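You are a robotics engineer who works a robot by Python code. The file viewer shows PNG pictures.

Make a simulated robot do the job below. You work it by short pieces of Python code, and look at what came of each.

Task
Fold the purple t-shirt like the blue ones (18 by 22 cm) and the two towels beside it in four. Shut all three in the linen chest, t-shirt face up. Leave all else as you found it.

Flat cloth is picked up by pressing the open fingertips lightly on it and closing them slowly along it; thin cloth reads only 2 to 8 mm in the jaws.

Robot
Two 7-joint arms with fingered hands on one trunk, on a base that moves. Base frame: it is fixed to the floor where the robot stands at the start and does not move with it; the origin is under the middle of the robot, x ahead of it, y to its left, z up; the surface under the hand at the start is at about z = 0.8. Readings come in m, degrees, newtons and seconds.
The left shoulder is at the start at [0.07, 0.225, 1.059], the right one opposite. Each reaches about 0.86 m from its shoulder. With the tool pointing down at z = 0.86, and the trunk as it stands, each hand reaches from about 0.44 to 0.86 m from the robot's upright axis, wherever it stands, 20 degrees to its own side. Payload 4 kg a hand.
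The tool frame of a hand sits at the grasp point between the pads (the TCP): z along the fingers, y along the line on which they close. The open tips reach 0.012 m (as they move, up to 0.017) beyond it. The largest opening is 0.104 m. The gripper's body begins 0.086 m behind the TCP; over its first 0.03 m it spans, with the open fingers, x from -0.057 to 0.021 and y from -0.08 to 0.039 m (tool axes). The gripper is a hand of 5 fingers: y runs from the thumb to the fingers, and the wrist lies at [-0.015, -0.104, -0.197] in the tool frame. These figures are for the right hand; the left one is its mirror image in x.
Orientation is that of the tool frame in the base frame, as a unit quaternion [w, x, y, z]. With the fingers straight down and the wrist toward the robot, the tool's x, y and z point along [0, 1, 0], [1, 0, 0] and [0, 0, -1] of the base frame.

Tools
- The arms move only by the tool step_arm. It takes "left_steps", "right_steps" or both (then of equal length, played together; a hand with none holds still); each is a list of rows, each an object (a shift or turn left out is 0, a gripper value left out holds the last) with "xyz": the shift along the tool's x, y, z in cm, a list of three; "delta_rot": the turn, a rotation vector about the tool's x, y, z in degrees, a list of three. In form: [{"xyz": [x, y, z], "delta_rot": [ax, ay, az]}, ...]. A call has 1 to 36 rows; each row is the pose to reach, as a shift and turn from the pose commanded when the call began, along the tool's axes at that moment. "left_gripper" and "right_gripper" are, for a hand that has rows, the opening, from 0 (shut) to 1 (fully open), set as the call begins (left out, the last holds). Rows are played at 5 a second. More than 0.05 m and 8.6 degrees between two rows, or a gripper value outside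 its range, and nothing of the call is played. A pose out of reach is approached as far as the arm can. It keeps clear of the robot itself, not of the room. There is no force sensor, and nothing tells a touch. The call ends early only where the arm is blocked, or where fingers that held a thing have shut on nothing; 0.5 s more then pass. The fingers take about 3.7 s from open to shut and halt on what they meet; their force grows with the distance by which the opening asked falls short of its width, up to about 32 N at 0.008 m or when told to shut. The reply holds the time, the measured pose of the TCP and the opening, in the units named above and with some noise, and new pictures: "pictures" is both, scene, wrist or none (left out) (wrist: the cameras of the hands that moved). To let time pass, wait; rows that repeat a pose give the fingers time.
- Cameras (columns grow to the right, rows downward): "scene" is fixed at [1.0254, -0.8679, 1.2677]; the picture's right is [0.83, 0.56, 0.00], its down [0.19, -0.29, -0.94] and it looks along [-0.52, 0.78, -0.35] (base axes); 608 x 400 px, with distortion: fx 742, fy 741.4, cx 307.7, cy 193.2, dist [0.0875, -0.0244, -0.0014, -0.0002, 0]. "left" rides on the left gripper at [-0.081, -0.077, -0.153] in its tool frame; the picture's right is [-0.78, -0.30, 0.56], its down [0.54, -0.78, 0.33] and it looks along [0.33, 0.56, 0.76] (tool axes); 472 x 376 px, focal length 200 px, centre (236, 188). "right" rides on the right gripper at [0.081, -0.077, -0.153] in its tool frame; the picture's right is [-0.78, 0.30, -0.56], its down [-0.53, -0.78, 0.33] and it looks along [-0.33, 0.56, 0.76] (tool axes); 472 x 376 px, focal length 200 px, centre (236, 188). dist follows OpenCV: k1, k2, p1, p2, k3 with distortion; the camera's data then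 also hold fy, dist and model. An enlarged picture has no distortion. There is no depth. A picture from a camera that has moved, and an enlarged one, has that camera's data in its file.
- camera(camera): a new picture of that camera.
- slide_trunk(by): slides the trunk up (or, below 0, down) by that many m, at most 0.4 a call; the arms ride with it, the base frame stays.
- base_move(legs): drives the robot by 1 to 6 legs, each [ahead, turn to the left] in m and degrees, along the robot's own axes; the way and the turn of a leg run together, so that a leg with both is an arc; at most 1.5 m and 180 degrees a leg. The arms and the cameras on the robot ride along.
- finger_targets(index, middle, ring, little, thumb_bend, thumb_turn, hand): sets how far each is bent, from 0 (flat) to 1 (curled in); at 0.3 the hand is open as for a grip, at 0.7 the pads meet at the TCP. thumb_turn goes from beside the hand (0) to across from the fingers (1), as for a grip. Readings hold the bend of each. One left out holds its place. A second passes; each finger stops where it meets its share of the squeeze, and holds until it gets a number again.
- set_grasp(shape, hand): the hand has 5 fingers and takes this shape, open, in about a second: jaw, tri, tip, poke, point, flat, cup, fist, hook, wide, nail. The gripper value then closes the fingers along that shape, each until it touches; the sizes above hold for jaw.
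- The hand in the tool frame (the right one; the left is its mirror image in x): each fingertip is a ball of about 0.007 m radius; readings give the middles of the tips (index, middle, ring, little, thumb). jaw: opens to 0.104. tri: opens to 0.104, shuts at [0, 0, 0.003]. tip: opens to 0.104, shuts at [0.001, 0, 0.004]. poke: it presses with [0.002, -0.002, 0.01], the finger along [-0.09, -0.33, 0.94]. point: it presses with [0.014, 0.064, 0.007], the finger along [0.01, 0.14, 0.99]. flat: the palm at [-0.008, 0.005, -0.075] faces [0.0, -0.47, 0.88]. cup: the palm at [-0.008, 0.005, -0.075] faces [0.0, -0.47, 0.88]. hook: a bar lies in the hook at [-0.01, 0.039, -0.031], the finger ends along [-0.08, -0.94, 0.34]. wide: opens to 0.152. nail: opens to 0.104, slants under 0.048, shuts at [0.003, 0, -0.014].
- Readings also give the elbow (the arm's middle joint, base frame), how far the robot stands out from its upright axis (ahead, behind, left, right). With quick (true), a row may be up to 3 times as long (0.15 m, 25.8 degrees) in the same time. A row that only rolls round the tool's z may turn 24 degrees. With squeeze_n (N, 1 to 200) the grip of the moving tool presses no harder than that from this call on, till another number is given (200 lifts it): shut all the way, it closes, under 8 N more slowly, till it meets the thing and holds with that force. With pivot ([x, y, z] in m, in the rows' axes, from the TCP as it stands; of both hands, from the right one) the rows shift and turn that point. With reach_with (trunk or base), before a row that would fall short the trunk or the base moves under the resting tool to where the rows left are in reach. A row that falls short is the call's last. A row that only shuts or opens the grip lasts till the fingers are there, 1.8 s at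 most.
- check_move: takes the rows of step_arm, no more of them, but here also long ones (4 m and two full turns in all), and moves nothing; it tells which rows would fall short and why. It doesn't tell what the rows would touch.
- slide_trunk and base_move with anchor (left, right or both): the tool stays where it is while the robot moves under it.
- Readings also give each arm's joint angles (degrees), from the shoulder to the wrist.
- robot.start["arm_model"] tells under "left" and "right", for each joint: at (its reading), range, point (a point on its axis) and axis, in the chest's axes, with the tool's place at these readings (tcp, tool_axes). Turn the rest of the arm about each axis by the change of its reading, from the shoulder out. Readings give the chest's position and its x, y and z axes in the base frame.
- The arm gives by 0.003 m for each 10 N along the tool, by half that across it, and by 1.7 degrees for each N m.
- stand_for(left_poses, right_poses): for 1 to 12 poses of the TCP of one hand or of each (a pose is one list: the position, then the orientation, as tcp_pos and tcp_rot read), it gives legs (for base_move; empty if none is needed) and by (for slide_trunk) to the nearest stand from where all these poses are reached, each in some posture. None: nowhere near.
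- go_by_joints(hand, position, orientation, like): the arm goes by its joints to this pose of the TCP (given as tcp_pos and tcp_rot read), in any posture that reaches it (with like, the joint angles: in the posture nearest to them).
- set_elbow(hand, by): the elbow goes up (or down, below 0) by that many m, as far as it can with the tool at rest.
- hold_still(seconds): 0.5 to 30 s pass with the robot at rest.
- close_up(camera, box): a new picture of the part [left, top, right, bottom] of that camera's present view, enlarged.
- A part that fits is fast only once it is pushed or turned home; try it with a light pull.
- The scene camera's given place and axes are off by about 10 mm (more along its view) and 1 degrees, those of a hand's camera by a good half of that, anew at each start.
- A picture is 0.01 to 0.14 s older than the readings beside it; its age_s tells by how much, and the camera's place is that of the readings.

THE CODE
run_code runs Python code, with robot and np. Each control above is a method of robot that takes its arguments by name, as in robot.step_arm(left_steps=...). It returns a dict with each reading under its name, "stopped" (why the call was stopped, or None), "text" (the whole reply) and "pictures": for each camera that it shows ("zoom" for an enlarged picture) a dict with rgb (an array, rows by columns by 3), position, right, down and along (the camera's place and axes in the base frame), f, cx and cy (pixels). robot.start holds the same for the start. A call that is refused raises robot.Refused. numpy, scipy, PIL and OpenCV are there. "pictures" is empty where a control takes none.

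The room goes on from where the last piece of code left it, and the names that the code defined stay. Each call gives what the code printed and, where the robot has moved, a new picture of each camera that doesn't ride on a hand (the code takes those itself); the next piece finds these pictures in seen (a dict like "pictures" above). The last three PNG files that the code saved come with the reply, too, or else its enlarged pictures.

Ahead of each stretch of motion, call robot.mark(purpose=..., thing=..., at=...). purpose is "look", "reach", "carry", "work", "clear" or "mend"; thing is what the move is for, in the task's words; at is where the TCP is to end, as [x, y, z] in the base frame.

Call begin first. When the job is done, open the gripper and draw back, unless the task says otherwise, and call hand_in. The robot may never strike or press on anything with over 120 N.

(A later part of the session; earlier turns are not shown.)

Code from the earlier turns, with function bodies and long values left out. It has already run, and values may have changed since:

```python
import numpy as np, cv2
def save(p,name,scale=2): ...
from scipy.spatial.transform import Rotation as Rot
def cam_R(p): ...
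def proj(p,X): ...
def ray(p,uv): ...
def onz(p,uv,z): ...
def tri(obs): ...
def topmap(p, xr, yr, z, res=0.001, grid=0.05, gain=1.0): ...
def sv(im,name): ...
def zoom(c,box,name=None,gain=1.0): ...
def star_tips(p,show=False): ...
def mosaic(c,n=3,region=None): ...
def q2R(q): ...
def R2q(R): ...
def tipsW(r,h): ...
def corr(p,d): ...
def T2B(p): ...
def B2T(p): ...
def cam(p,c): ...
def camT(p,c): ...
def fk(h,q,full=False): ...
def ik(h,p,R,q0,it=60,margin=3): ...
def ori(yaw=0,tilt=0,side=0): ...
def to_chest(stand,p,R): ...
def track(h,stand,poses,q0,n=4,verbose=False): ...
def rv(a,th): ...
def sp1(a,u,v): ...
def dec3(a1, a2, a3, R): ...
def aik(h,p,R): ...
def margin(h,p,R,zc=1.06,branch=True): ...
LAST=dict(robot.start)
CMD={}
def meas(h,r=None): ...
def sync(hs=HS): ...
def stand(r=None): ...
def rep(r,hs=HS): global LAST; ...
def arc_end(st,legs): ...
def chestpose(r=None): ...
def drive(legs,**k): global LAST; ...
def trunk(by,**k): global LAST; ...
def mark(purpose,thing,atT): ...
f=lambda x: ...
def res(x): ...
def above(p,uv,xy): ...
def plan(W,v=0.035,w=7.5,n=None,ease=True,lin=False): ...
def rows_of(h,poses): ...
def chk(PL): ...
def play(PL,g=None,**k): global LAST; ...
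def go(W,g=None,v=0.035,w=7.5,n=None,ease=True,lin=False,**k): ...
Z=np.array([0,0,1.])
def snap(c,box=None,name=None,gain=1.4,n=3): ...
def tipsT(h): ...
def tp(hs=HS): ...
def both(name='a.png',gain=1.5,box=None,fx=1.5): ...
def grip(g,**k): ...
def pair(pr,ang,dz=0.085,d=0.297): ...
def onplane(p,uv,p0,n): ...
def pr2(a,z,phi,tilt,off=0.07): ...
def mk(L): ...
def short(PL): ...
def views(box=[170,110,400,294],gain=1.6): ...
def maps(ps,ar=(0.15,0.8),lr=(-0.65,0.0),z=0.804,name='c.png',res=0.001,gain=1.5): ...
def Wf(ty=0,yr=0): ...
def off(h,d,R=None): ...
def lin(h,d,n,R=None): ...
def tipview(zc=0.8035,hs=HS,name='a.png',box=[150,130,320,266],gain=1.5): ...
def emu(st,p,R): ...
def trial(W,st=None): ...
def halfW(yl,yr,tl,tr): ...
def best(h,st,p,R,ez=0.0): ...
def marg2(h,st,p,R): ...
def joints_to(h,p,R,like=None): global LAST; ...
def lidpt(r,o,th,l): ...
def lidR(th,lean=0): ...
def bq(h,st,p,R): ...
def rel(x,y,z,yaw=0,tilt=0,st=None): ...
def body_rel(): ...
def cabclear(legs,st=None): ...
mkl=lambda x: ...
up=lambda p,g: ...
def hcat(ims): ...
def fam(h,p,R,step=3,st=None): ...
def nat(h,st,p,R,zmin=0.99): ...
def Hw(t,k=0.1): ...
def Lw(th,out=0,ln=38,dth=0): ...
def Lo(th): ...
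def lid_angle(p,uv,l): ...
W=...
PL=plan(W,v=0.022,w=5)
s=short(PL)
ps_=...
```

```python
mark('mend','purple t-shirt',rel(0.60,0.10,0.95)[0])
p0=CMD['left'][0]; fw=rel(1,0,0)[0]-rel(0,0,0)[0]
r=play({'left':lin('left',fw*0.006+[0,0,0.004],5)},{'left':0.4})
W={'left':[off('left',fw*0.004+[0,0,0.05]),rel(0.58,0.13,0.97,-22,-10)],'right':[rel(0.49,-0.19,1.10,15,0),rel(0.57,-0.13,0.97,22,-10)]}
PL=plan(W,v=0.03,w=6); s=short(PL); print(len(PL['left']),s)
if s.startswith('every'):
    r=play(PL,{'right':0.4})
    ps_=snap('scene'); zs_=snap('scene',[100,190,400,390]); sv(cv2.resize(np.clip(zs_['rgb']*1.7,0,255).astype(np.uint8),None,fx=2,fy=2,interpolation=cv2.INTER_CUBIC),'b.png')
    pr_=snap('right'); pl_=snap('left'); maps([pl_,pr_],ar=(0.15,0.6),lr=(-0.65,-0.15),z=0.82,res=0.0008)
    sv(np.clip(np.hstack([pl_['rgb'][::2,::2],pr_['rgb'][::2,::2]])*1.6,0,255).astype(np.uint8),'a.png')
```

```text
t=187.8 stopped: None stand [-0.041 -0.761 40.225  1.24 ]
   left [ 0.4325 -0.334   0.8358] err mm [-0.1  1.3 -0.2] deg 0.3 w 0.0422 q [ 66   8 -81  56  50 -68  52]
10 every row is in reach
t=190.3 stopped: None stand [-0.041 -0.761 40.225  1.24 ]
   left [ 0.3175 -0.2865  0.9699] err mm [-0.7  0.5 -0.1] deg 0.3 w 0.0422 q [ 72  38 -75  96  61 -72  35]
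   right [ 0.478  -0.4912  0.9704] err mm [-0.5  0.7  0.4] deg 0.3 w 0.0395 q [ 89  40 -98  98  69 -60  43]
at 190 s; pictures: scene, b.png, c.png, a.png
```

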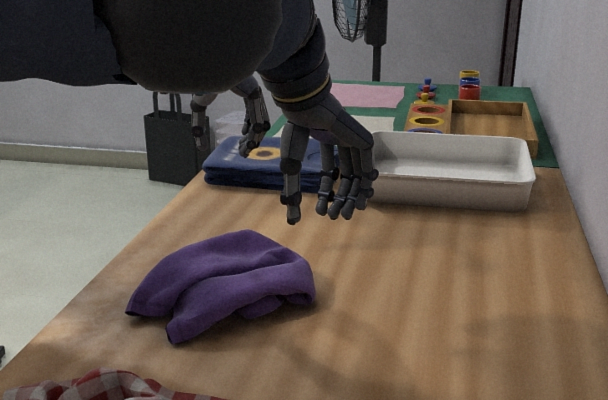

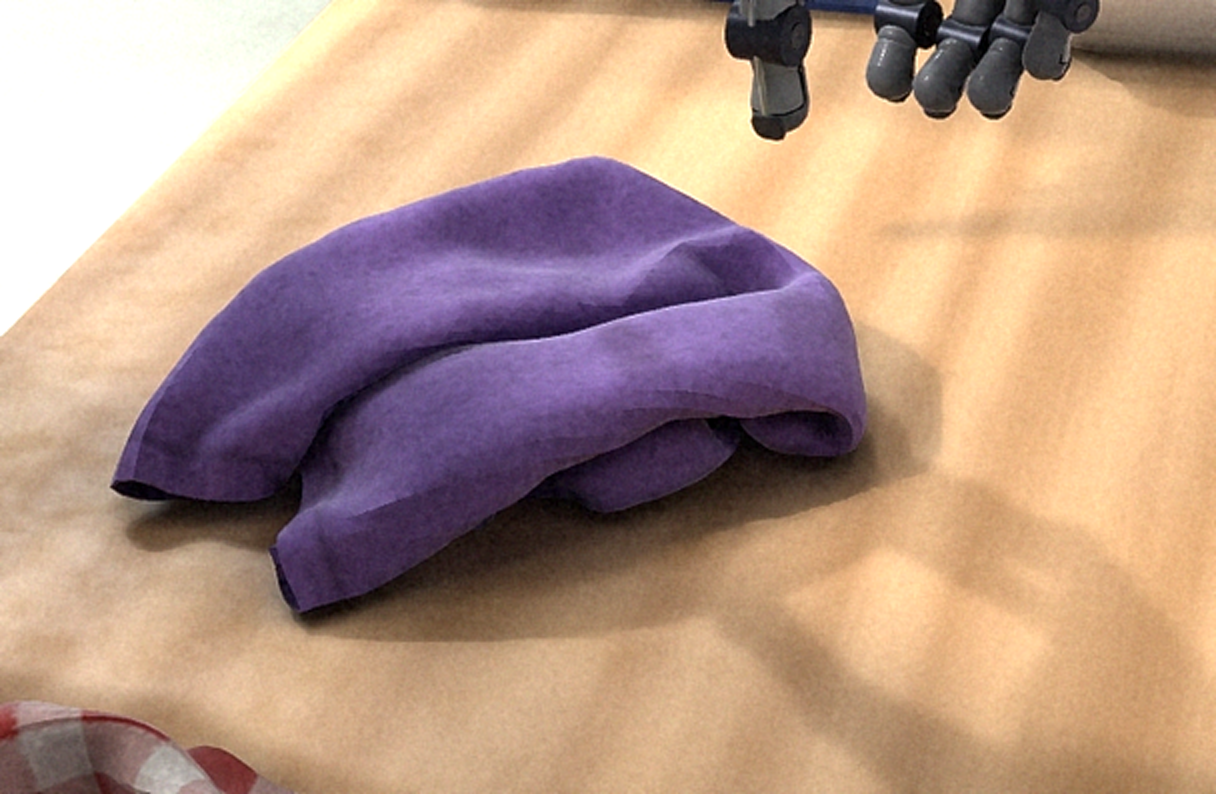

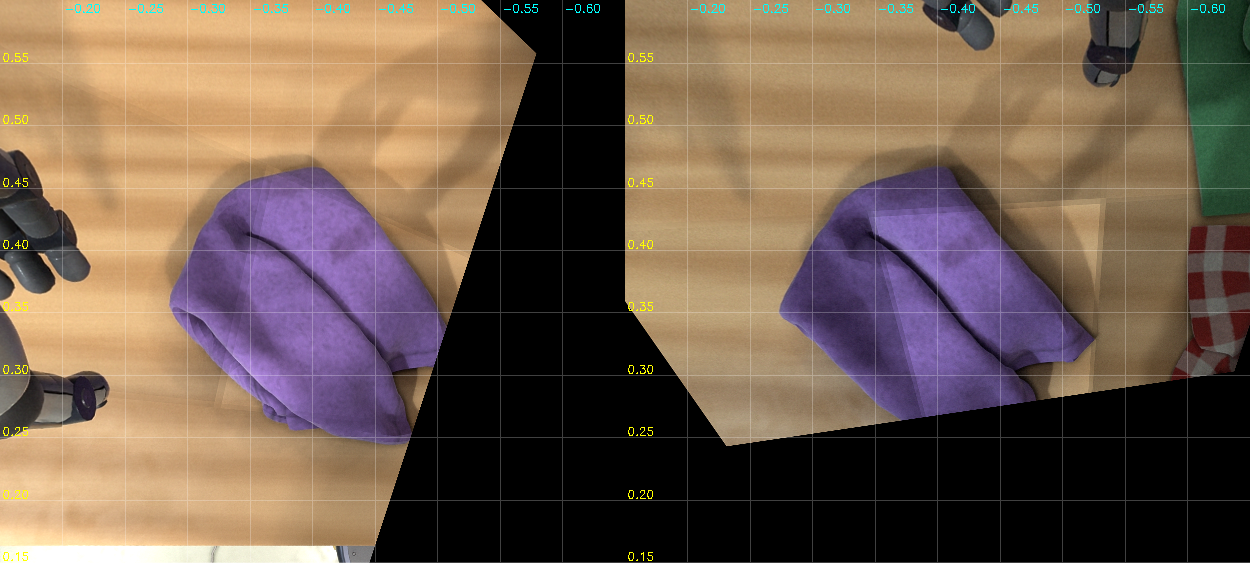

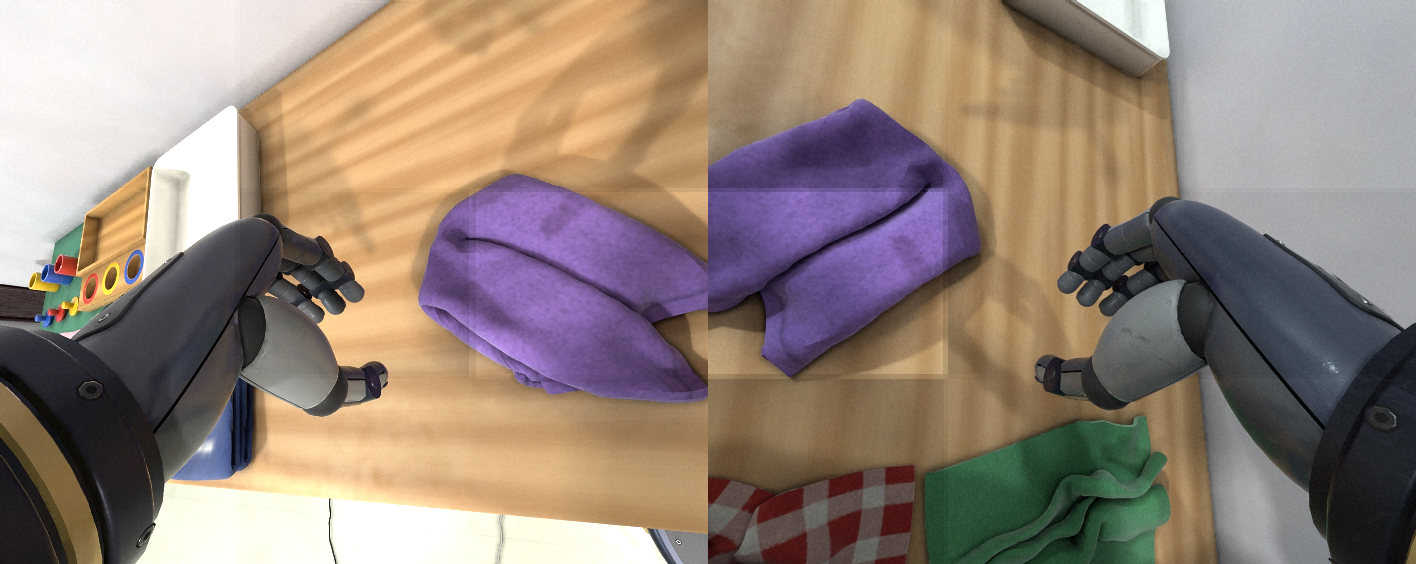

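```python
cL,e1=tri([(pl_,(840,596)),(pr_,(300,200)),(zs_,(298,79))]); cR,e2=tri([(pl_,(1028,348)),(pr_,(546,504))]); print(cL.round(3),e1,cR.round(3),e2)
print(tri([(pl_,(934,480)),(pr_,(444,368))]))
a_=snap('left',[270,100,472,280]); b_=snap('right',[0,60,210,260]); sv(hcat([up(a_,1.5),up(b_,1.8)]),'a.png')
def relof(p):
    st=stand(); return Rot.from_euler('z',-st[2],degrees=True).as_matrix()@(np.array(p)-[st[0],st[1],0])
print(relof(cL).round(3),relof(cR).round(3))
for y in (5,12,20):
    W={'left':[rel(0.60,0.085,0.90,-y,-25),rel(0.60,0.085,0.83,-y,-25)],'right':[rel(0.605,-0.045,0.90,y,-25),rel(0.605,-0.045,0.82,y,-25)]}
    print(y,short(W))
```

```text
[ 0.352 -0.299  0.852] [0.003024507975841043, 0.0016106691962780493, 0.001468003516764178] [ 0.469 -0.407  0.815] [0.0008825943360164276, 0.0008825943360163972]
(array([ 0.41210816, -0.34775715,  0.82362463]), [0.0023328650040822727, 0.0023328650040821504])
[0.598 0.099 0.852] [ 0.618 -0.059  0.815]
5 every row is in reach
12 every row is in reach
20 every row is in reach
at 190 s; pictures: scene, a.png
```

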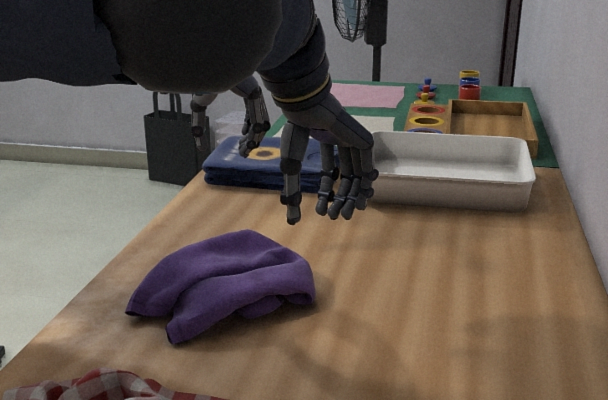

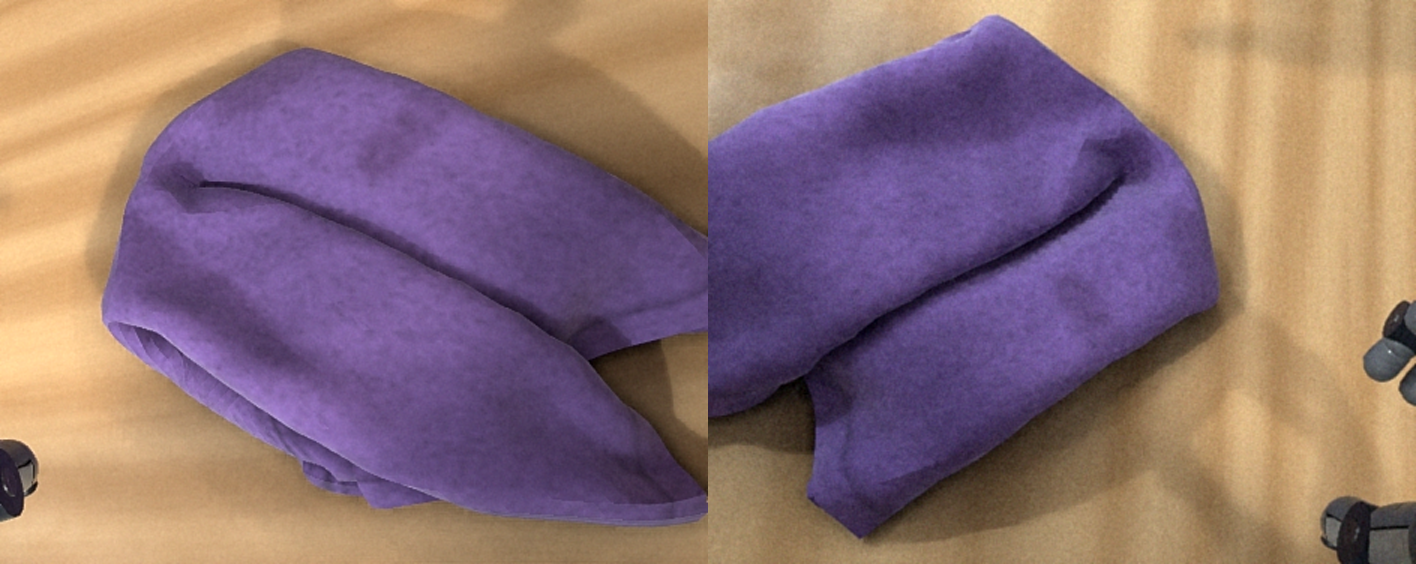

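```python
def orr(h,yaw,tilt=0,roll=0,st=None):
    """yaw relative to the robot; roll>0 turns the fingertips away from the robot (about the robot's lateral axis)"""
    st=st or stand(); Rz=Rot.from_euler('z',st[2],degrees=True).as_matrix()
    return Rz@Rot.from_euler('y',-roll,degrees=True).as_matrix()@ori(yaw,tilt)
def rp(x,y,z,st=None): return rel(x,y,z,st=st)[0]
RL_,RR_=orr('left',-82,10),orr('right',84,10)
GL,GR=rp(0.590,0.081,0),rp(0.601,-0.043,0)
W={'left':[(rp(0.585,0.10,0.92),orr('left',-70,5)),(GL+0.875*Z,RL_)],'right':[(rp(0.59,-0.07,0.92),orr('right',70,5)),(GR+0.865*Z,RR_)]}
PL=plan(W,v=0.03,w=8); s=short(PL); print(len(PL['left']),s)
if s.startswith('every'):
    mark('mend','purple t-shirt',GL+0.828*Z)
    r=play(PL,{'left':0.48,'right':0.48}); tipview(0.83,box=[130,110,350,286]); print(B2T(LAST['left_elbow']),B2T(LAST['right_elbow']))
    zs_=snap('scene',[100,190,400,390]); sv(cv2.resize(np.clip(zs_['rgb']*1.7,0,255).astype(np.uint8),None,fx=2,fy=2,interpolation=cv2.INTER_CUBIC),'b.png')
```

```text
10 every row is in reach
t=192.8 stopped: None stand [-0.041 -0.761 40.225  1.24 ]
   left [ 0.3571 -0.3174  0.8746] err mm [-0.3  0.4 -0.4] deg 0.3 w 0.0483 q [ 57  31 -66  70 102 -56 -62]
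   right [ 0.4459 -0.4049  0.8648] err mm [-0.   0.5 -0.2] deg 0.3 w 0.0475 q [ 64  25 -80  62 113 -51 -66]
[-0.04028842 -0.26569502  1.087     ] [ 0.4488441  -0.80043736  1.11      ]
at 193 s; pictures: scene, a.png, b.png
```

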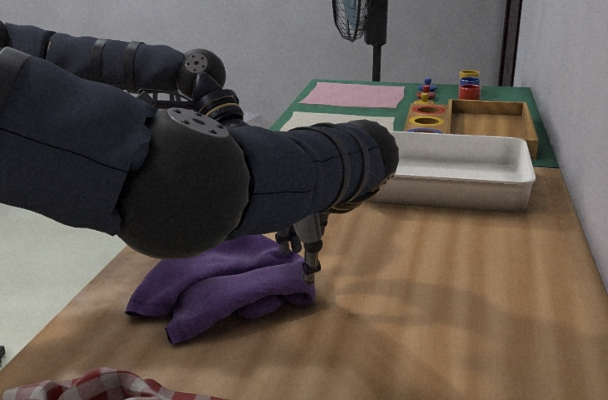

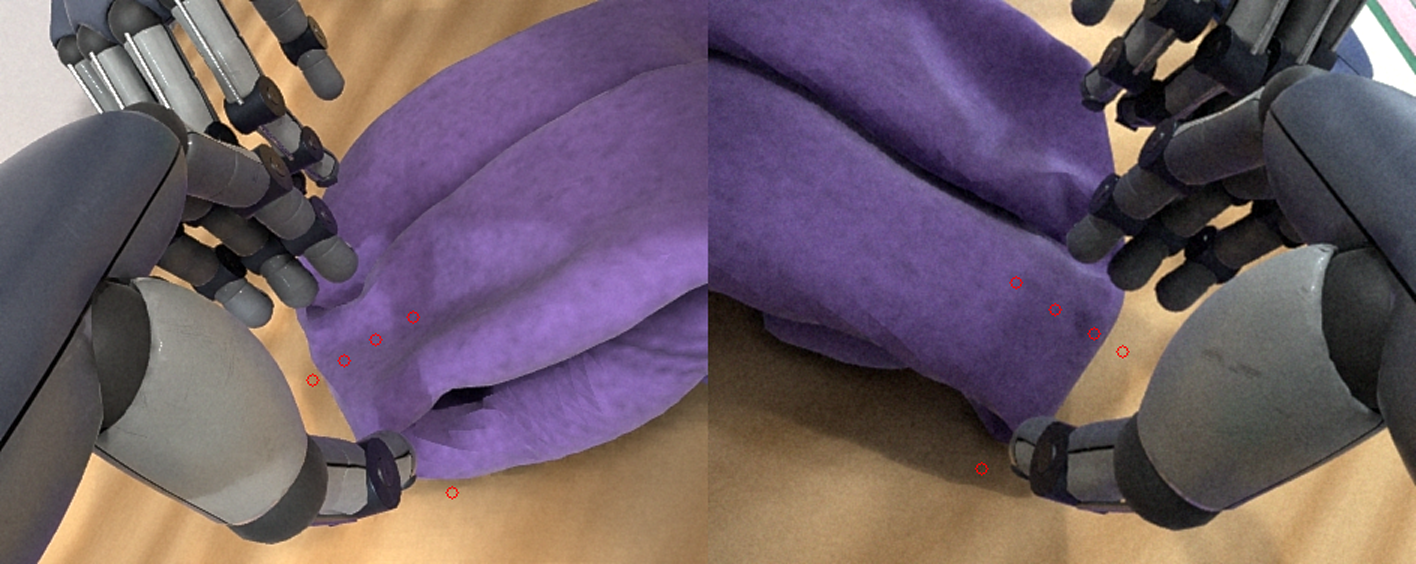

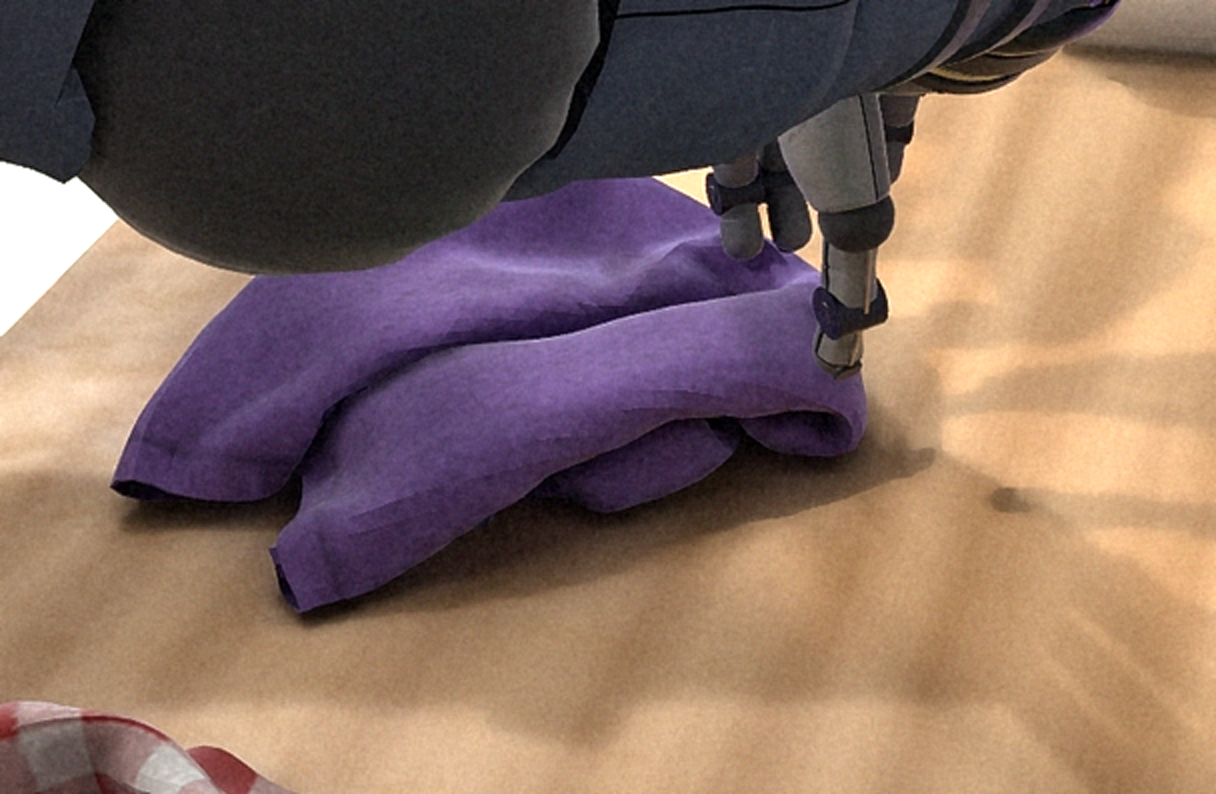

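```python
GL,GR=rp(0.592,0.081,0),rp(0.607,-0.043,0)
r=go({'left':[(GL+0.826*Z,RL_)],'right':[(GR+0.819*Z,RR_)]},v=0.015)
r=play({'left':lin('left',[0,0,-0.003],9),'right':lin('right',[0,0,-0.004],9)},{'left':0,'right':0}); tp()
W={'left':[(rp(0.592,0.092,0.87),orr('left',-88,5)),(rp(0.56,0.094,0.98),orr('left',-88,5,15)),(rp(0.56,0.094,1.09),orr('left',-88,5,35))],
   'right':[(rp(0.596,-0.054,0.865),orr('right',88,5)),(rp(0.56,-0.056,0.98),orr('right',88,5,15)),(rp(0.56,-0.056,1.09),orr('right',88,5,35))]}
PL=plan(W,v=0.02,w=4); s=short(PL); print(len(PL['left']),s)
if s.startswith('every'):
    r=play(PL); print(B2T(LAST['left_elbow']),B2T(LAST['right_elbow']))
    ps_=snap('scene',None,'b.png',1.5); pl_=snap('left',n=2); pr_=snap('right',n=2)
    sv(cv2.resize(np.clip(np.hstack([pl_['rgb'],pr_['rgb']])*1.6,0,255).astype(np.uint8),None,fx=0.75,fy=0.75,interpolation=cv2.INTER_AREA),'a.png')
```

```text
t=194.3 stopped: None stand [-0.041 -0.761 40.225  1.241]
   left [ 0.3584 -0.3155  0.8256] err mm [-0.5  1.1 -0.4] deg 0.3 w 0.0483 q [ 53  27 -65  62 103 -55 -70]
   right [ 0.4498 -0.401   0.8196] err mm [-0.6  0.6  0.6] deg 0.3 w 0.0475 q [ 61  21 -79  52 115 -51 -75]
t=199.2 stopped: None stand [-0.041 -0.761 40.233  1.241]
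   left [ 0.3591 -0.3166  0.823 ] err mm [ 0.2 -0.  -0. ] deg 0.3 w 0.0 q [ 53  27 -65  61 103 -55 -70]
   right [ 0.4497 -0.4009  0.8183] err mm [-0.8  0.7  3.3] deg 0.3 w 0.0 q [ 60  20 -79  52 115 -51 -75]
     left tips z [0.8188 0.8194 0.822  0.8358 0.8178] y [ 0.0056  0.0056  0.      0.0024 -0.01  ] [0.67, 0.69, 0.72, 0.72, 0.71, 1.0]
     right tips z [0.815  0.8147 0.8176 0.8321 0.8128] y [ 0.0062  0.006  -0.0001  0.0017 -0.0077] [0.66, 0.7, 0.72, 0.72, 0.7, 1.0]
16 every row is in reach
t=202.9 stopped: None stand [-0.041 -0.761 40.233  1.24 ]
   left [ 0.3264 -0.3288  1.089 ] err mm [ 1.1 -1.1 -1. ] deg 0.5 w 0.0 q [ 70  49 -64 112  80 -51 -43]
   right [ 0.4196 -0.4408  1.09  ] err mm [-2.6  1.4 -0. ] deg 0.3 w 0.0 q [ 87  46 -84 111  78 -42 -32]
[-0.11838124 -0.22160975  1.171     ] [ 0.48791809 -0.89982662  1.228     ]
at 204 s; pictures: scene, b.png, a.png
```

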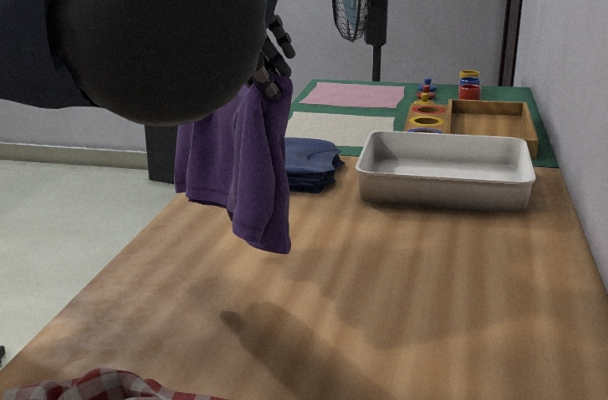

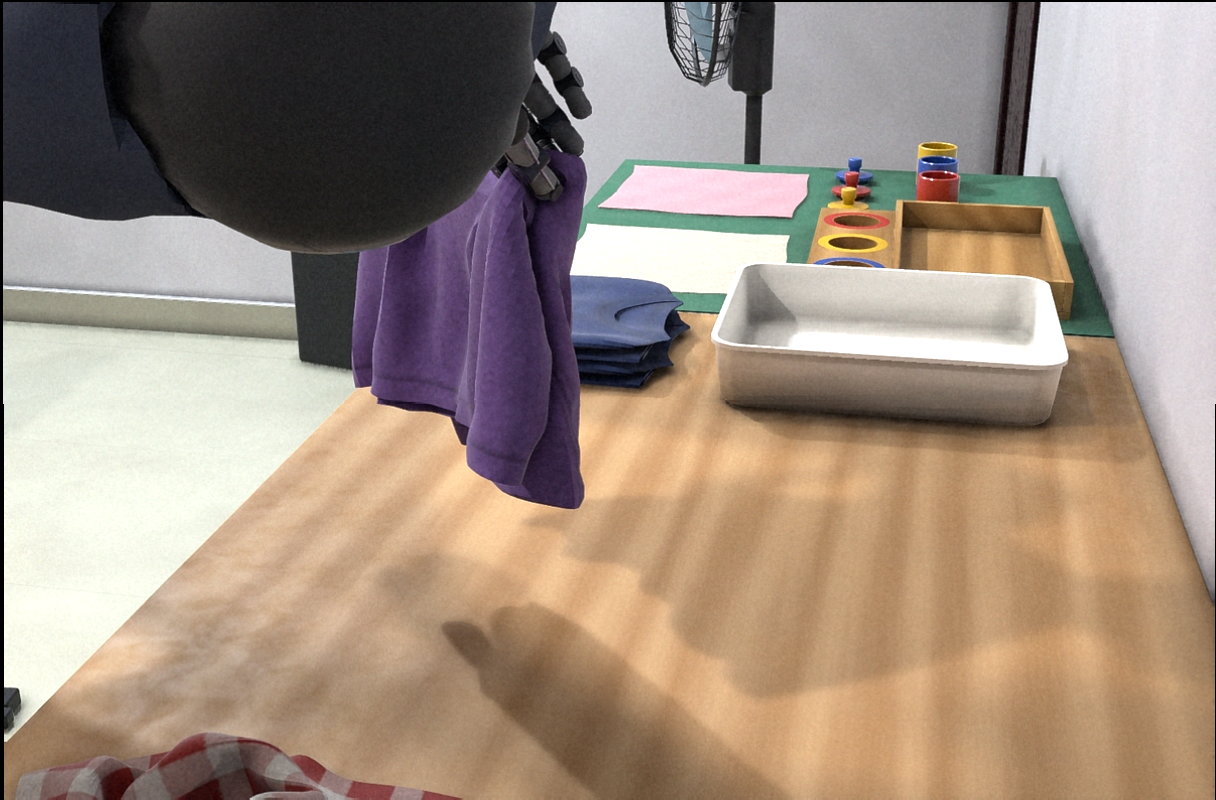

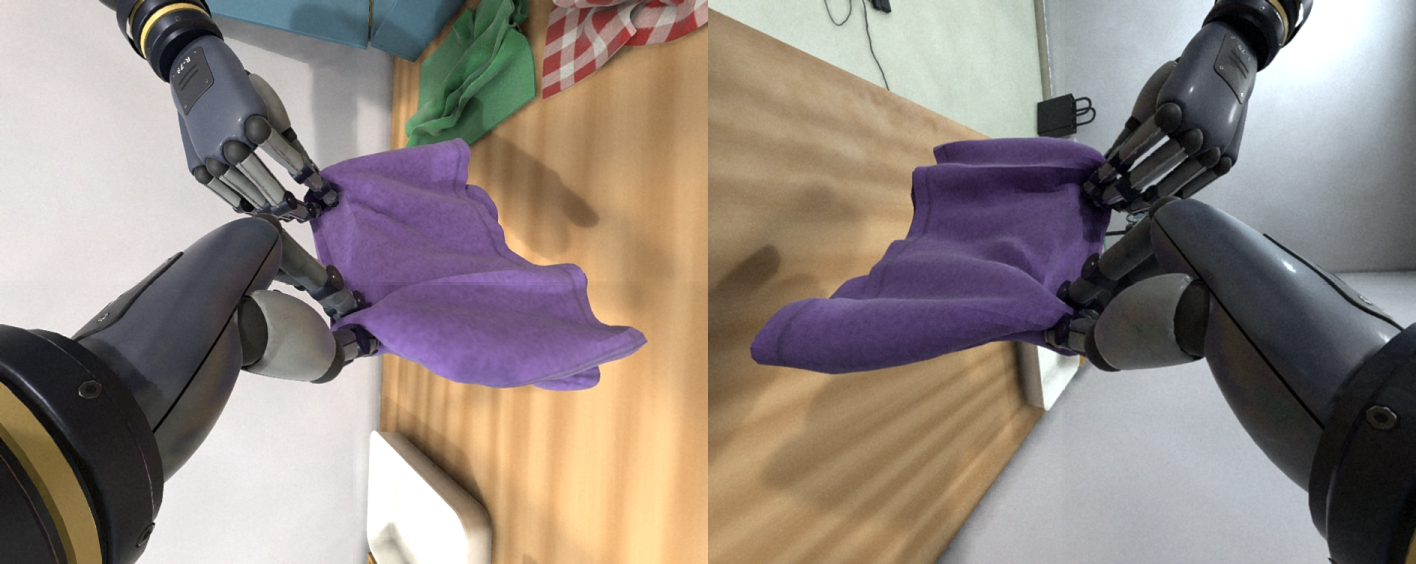

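```python
pl_=snap('left'); pr_=snap('right'); ps_=snap('scene')
sv(np.clip(pl_['rgb'][200:900,550:1400]*1.5,0,255).astype(np.uint8),'a.png'); sv(np.clip(pr_['rgb'][200:900,50:900]*1.9,0,255).astype(np.uint8),'b.png')
zs_=snap('scene',[150,60,330,270]); sv(cv2.resize(np.clip(zs_['rgb']*2,0,255).astype(np.uint8),None,fx=2,fy=2,interpolation=cv2.INTER_CUBIC),'c.png')
for n,o in dict(hemR=[(pl_,(925,280)),(pr_,(95,718)),(ps_,(520,483))],hemL=[(pl_,(1293,682)),(pr_,(455,300)),(ps_,(355,385))],shR=[(ps_,(582,505)),(pl_,(950,372))]).items():
    X,e=tri(o); print(n,relof(X).round(3),np.round(e,3))
print(relof(CMD['left'][0]).round(3),relof(CMD['right'][0]).round(3))
```

```text
hemR [ 0.508 -0.114  0.937] [0.008 0.002 0.007]
hemL [0.511 0.134 0.911] [0.001 0.002 0.001]
shR [ 0.55  -0.097  0.902] [0.012 0.012]
[0.559 0.094 1.09 ] [ 0.559 -0.056  1.09 ]
at 204 s; pictures: a.png, b.png, c.png
```

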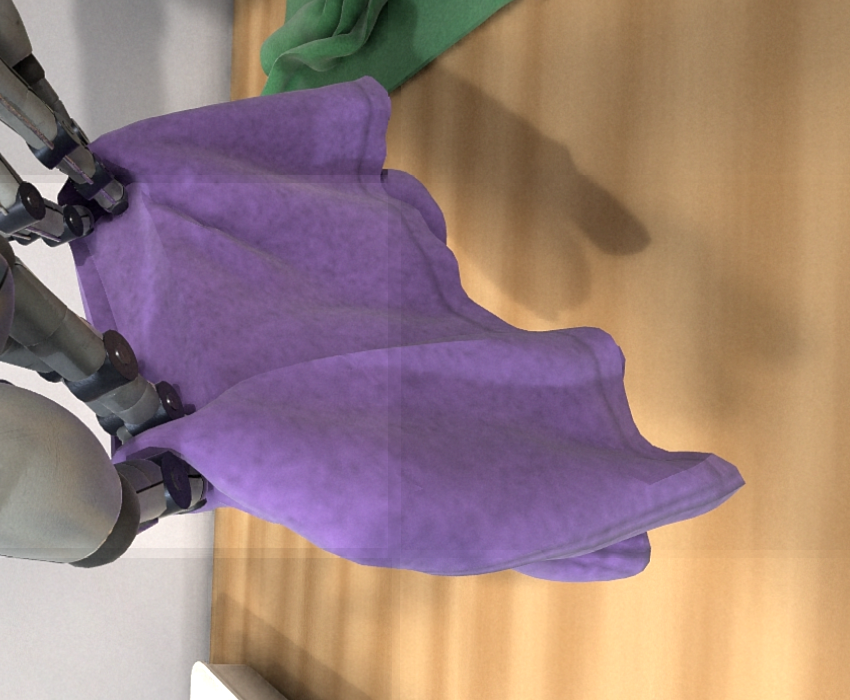

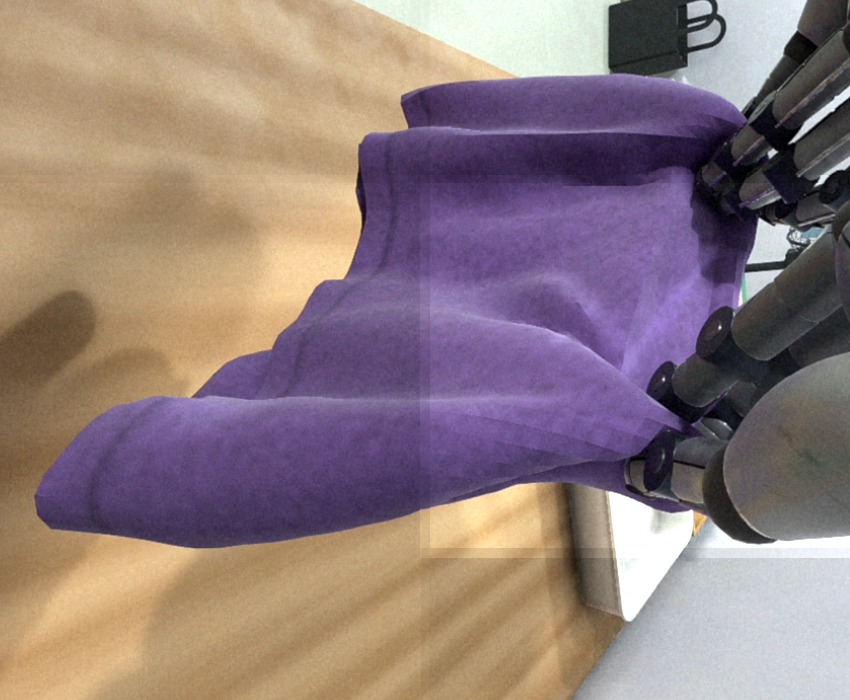

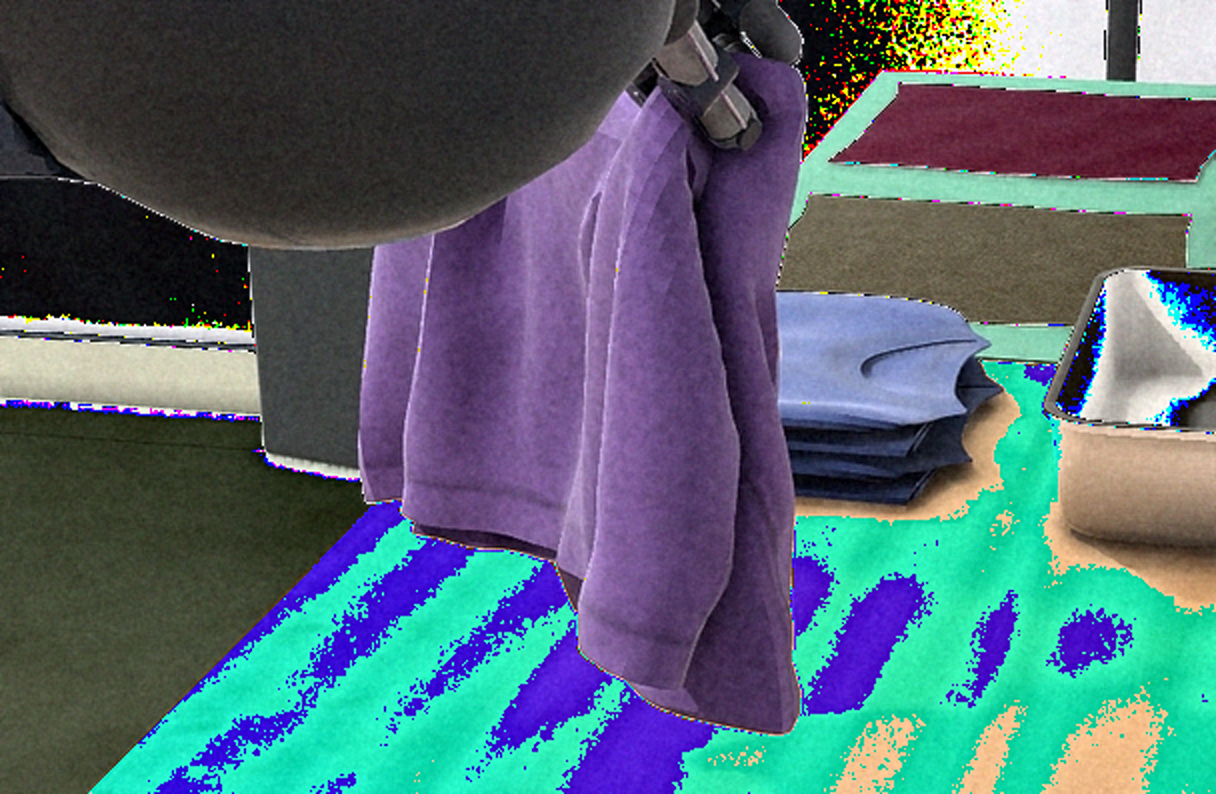

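```python
def big(p,g=1.7,f=2): return cv2.resize(np.clip(p['rgb'].astype(float)*g,0,255).astype(np.uint8),None,fx=f,fy=f,interpolation=cv2.INTER_CUBIC)
def up(p,g): return big(p,g,1.5)
def two(pts,yl=0.092,yr=-0.054,yaw=88,tilt=5):
    return {'left':[(rp(x,yl,z),orr('left',-yaw,tilt,ro)) for x,z,ro in pts],'right':[(rp(x,yr,z),orr('right',yaw,tilt,ro)) for x,z,ro in pts]}
mark('mend','purple t-shirt',rp(0.67,0.09,0.825))
r=drive([[0.04,0]])
PL=plan(two([(0.44,1.07,20),(0.41,1.035,12),(0.45,0.995,8),(0.52,0.975,4),(0.585,0.925,0),(0.625,0.86,0),(0.632,0.826,0)]),v=0.02,w=4); s=short(PL); print(len(PL['left']),s)
def look2(name='a.png',f=0.75):
    global pl_,pr_
    pl_=snap('left'); pr_=snap('right')
    sv(cv2.resize(np.clip(np.hstack([pl_['rgb']*1.5,pr_['rgb']*1.8]),0,255).astype(np.uint8),None,fx=0.5,fy=0.5,interpolation=cv2.INTER_AREA),name)
if s.startswith('every'):
    r=play(PL); look2(); zs_=snap('scene',[100,170,440,390]); sv(big(zs_),'b.png')
```

```text
t=205.4 stopped: None stand [-9.0000e-03 -7.3400e-01  4.0225e+01  1.2400e+00]
   left [ 0.358  -0.3021  1.0882] err mm [0. 0. 0.] deg 0.0 w 0.0 q [ 70  49 -64 112  80 -51 -43]
   right [ 0.4517 -0.414   1.0888] err mm [0. 0. 0.] deg 0.0 w 0.0 q [ 87  46 -84 111  78 -42 -32]
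27 every row is in reach
t=211.4 stopped: None stand [-1.1000e-02 -7.3500e-01  4.0225e+01  1.2400e+00]
   left [ 0.4135 -0.2578  0.8286] err mm [-0.5 -2.2  2.6] deg 0.3 w 0.0 q [ 61  16 -65  40 103 -66 -82]
   right [ 0.5052 -0.3667  0.8285] err mm [-3.   0.4  2.5] deg 0.2 w 0.0 q [ 65  14 -79  39 114 -60 -80]
at 211 s; pictures: scene, a.png, b.png
```

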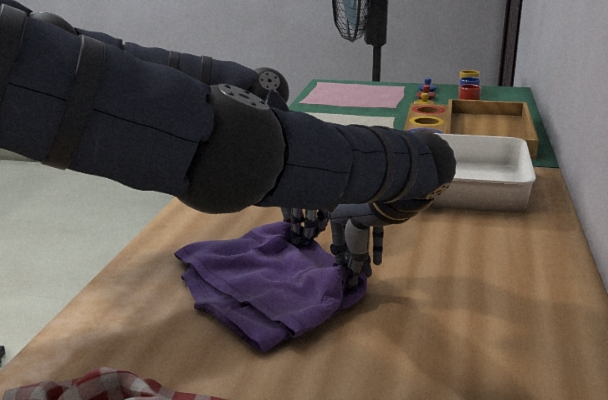

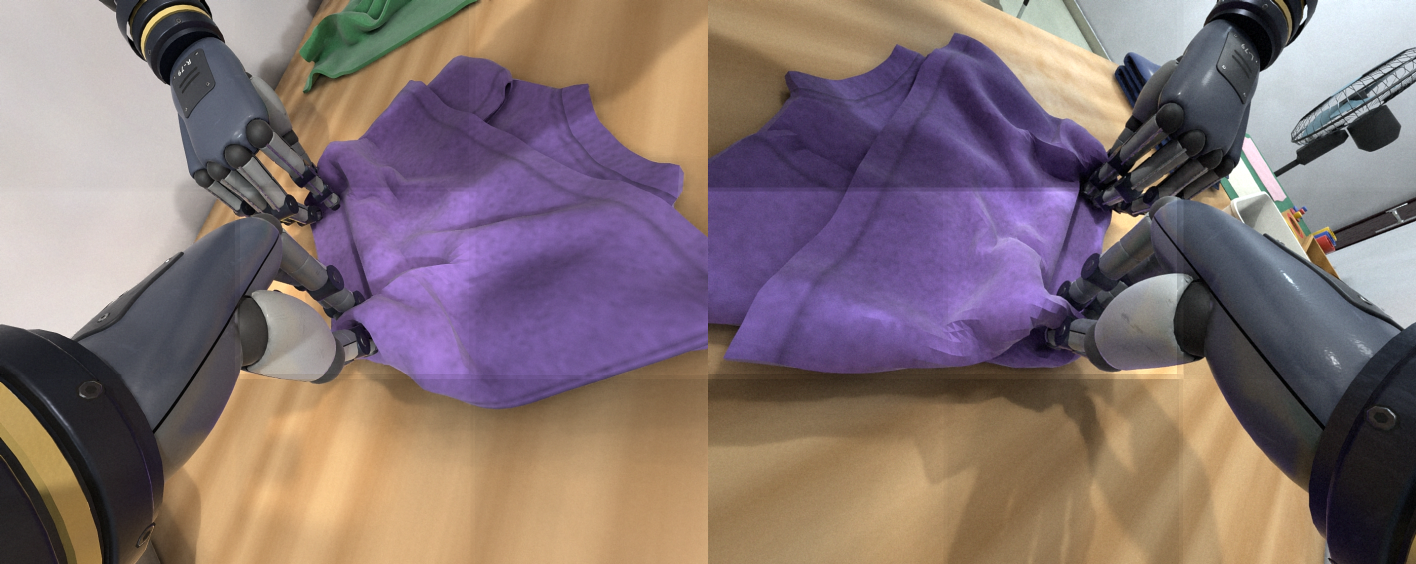

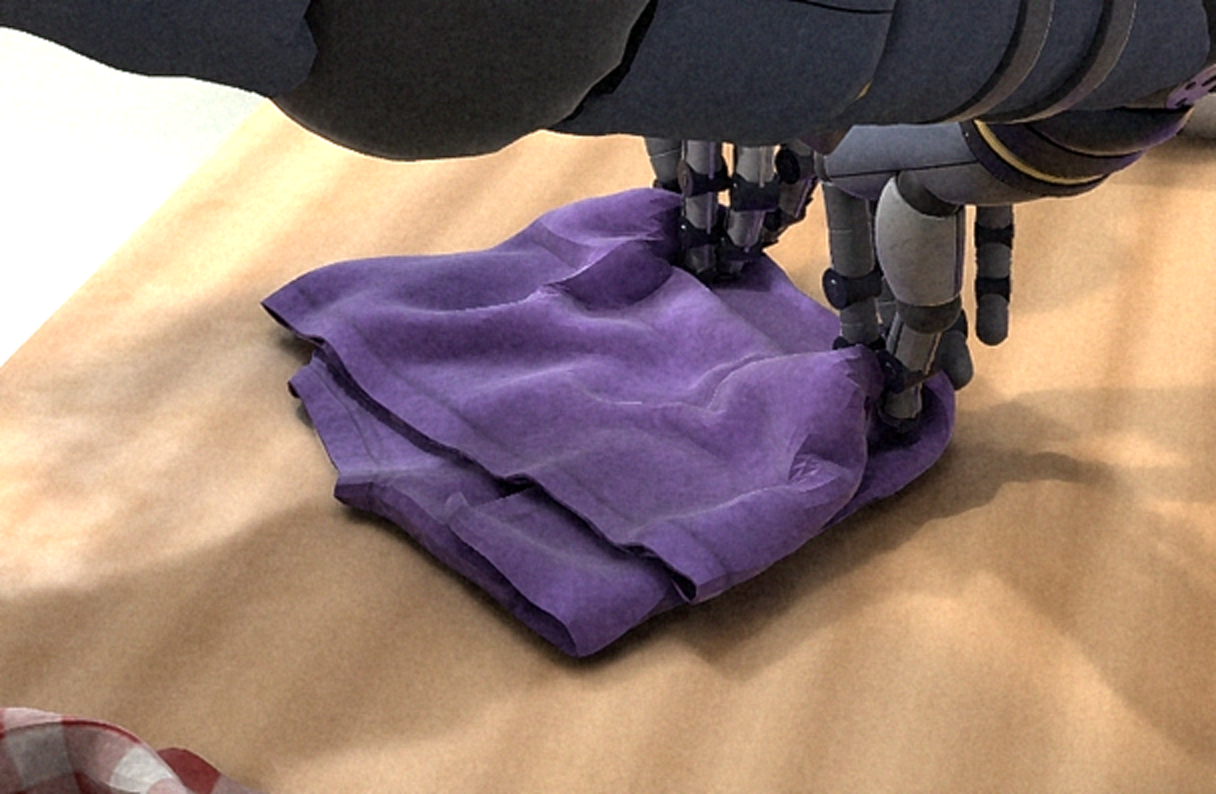

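```python
lf=rp(0,1,0)-rp(0,0,0); fw=rp(1,0,0)-rp(0,0,0)
mark('mend','purple t-shirt',rp(0.45,0.17,0.83))
r=play({'left':lin('left',lf*0.004+[0,0,0.003],5),'right':lin('right',-lf*0.004+[0,0,0.003],5)},{'left':0.28,'right':0.28})
W={'left':[off('left',lf*0.01+[0,0,0.05]),(rp(0.53,0.16,0.95),orr('left',-70,0,5))],'right':[off('right',-lf*0.01+[0,0,0.05]),(rp(0.53,-0.12,0.95),orr('right',70,0,5))]}
r=go(W,v=0.03)
def relmap(p,xr,yr,z=0.81,res=0.001,gain=1.5,st=None):
    st=st or stand(); Rz=Rot.from_euler('z',st[2],degrees=True).as_matrix(); q=dict(p)
    q['position']=Rz.T@(p['position']-[st[0],st[1],0])
    for k in ('right','down','along'): q[k]=Rz.T@p[k]
    return topmap(q,xr,yr,z,res=res,grid=0.05,gain=gain)
look2(); zs_=snap('scene',[100,170,440,390]); sv(big(zs_),'b.png')
sv(np.hstack([relmap(p,(0.3,0.75),(-0.22,0.26),0.815,0.0007,g) for p,g in ((pl_,1.5),(pr_,1.9))]),'c.png')
```

```text
t=213.3 stopped: None stand [-1.0000e-02 -7.3500e-01  4.0225e+01  1.2400e+00]
   left [ 0.4106 -0.2533  0.83  ] err mm [-0.8 -0.7  1. ] deg 0.0 w 0.0281 q [ 61  17 -65  40 103 -67 -82]
   right [ 0.5095 -0.3707  0.8299] err mm [-1.3 -0.6  0.9] deg 0.2 w 0.0304 q [ 65  14 -79  40 114 -60 -80]
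t=216.2 stopped: None stand [-1.0000e-02 -7.3500e-01  4.0225e+01  1.2400e+00]
   left [ 0.2902 -0.2713  0.9516] err mm [-0.8 -0.7  1.6] deg 0.4 w 0.0281 q [ 62  53 -70 102  87 -54 -29]
   right [ 0.4704 -0.4857  0.9512] err mm [-1.5 -1.3  1.2] deg 0.3 w 0.0304 q [ 78  49 -91 103  89 -43 -21]
at 216 s; pictures: scene, a.png, b.png, c.png
```

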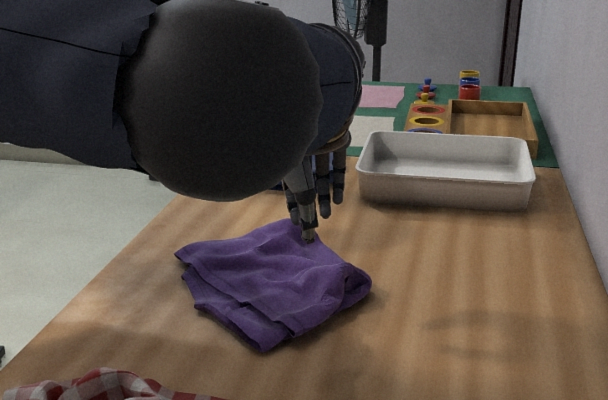

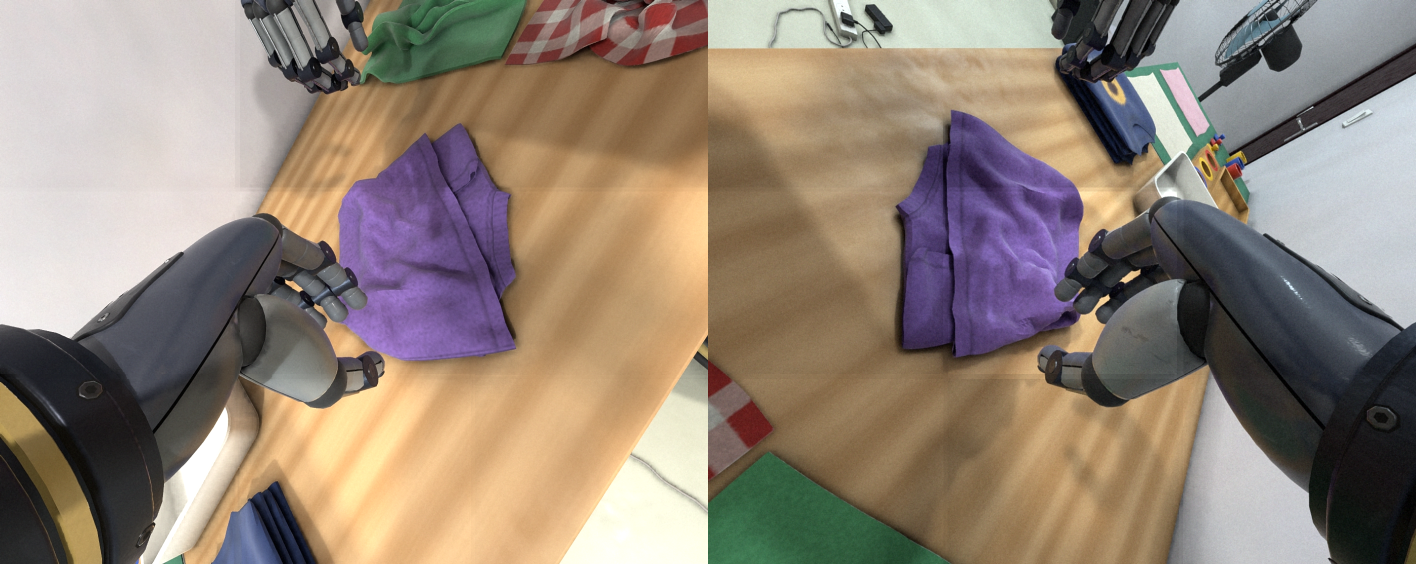

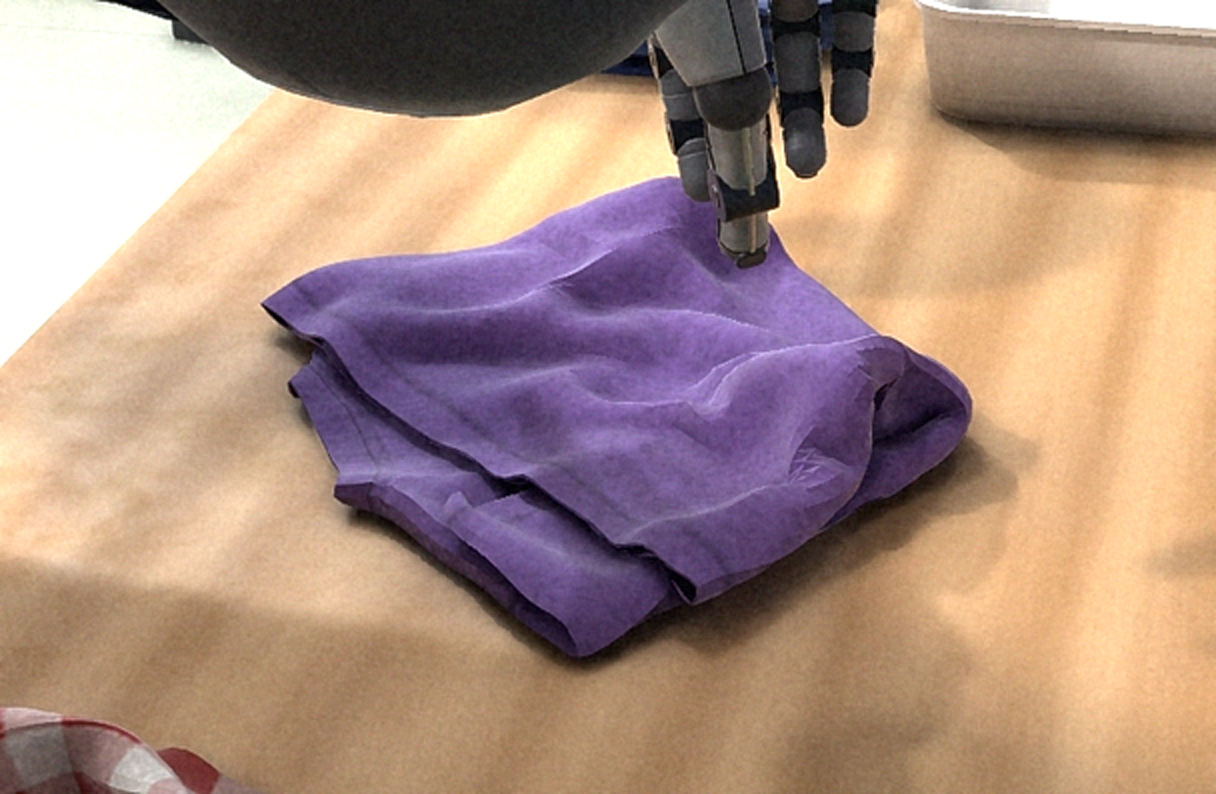

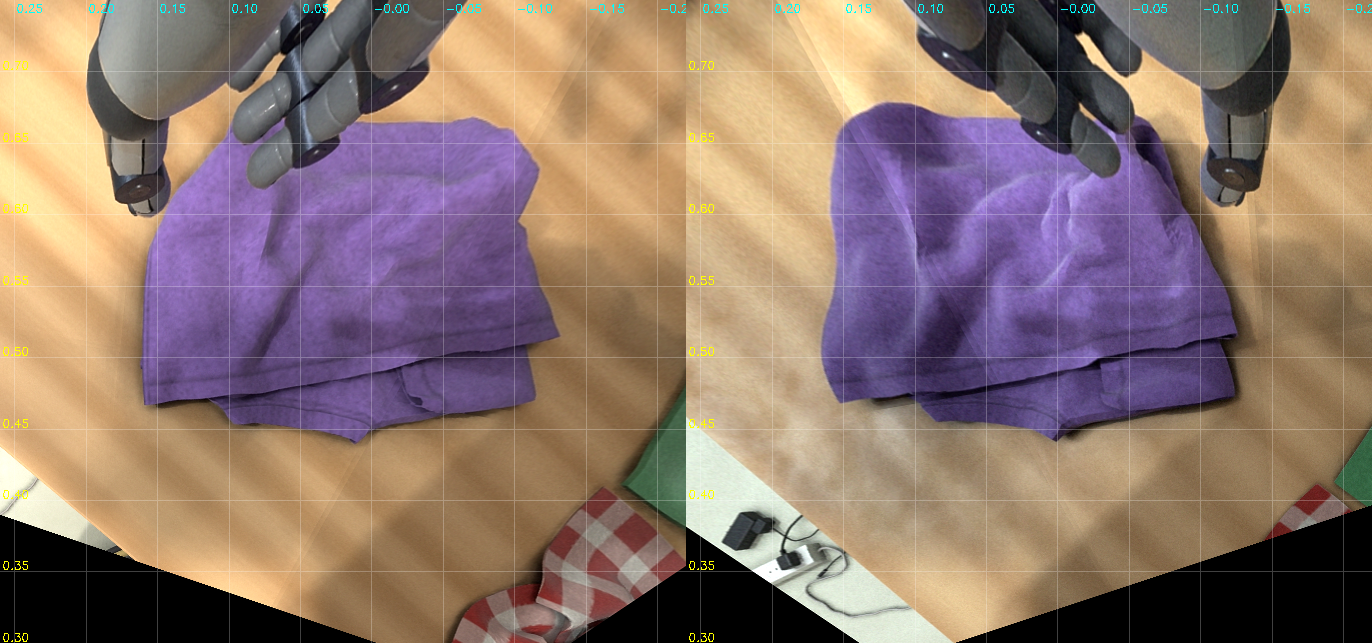

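```python
import time
print(stand())
```

```text
(np.float64(-0.010371900143281574), np.float64(-0.7350067507767651), np.float64(40.225204620010224), np.float64(1.2402999999999997))
at 216 s; pictures: none, as the robot has not moved
```

```python
look2('a.png',1.5)
```

```text
at 216 s; pictures: a.png
```

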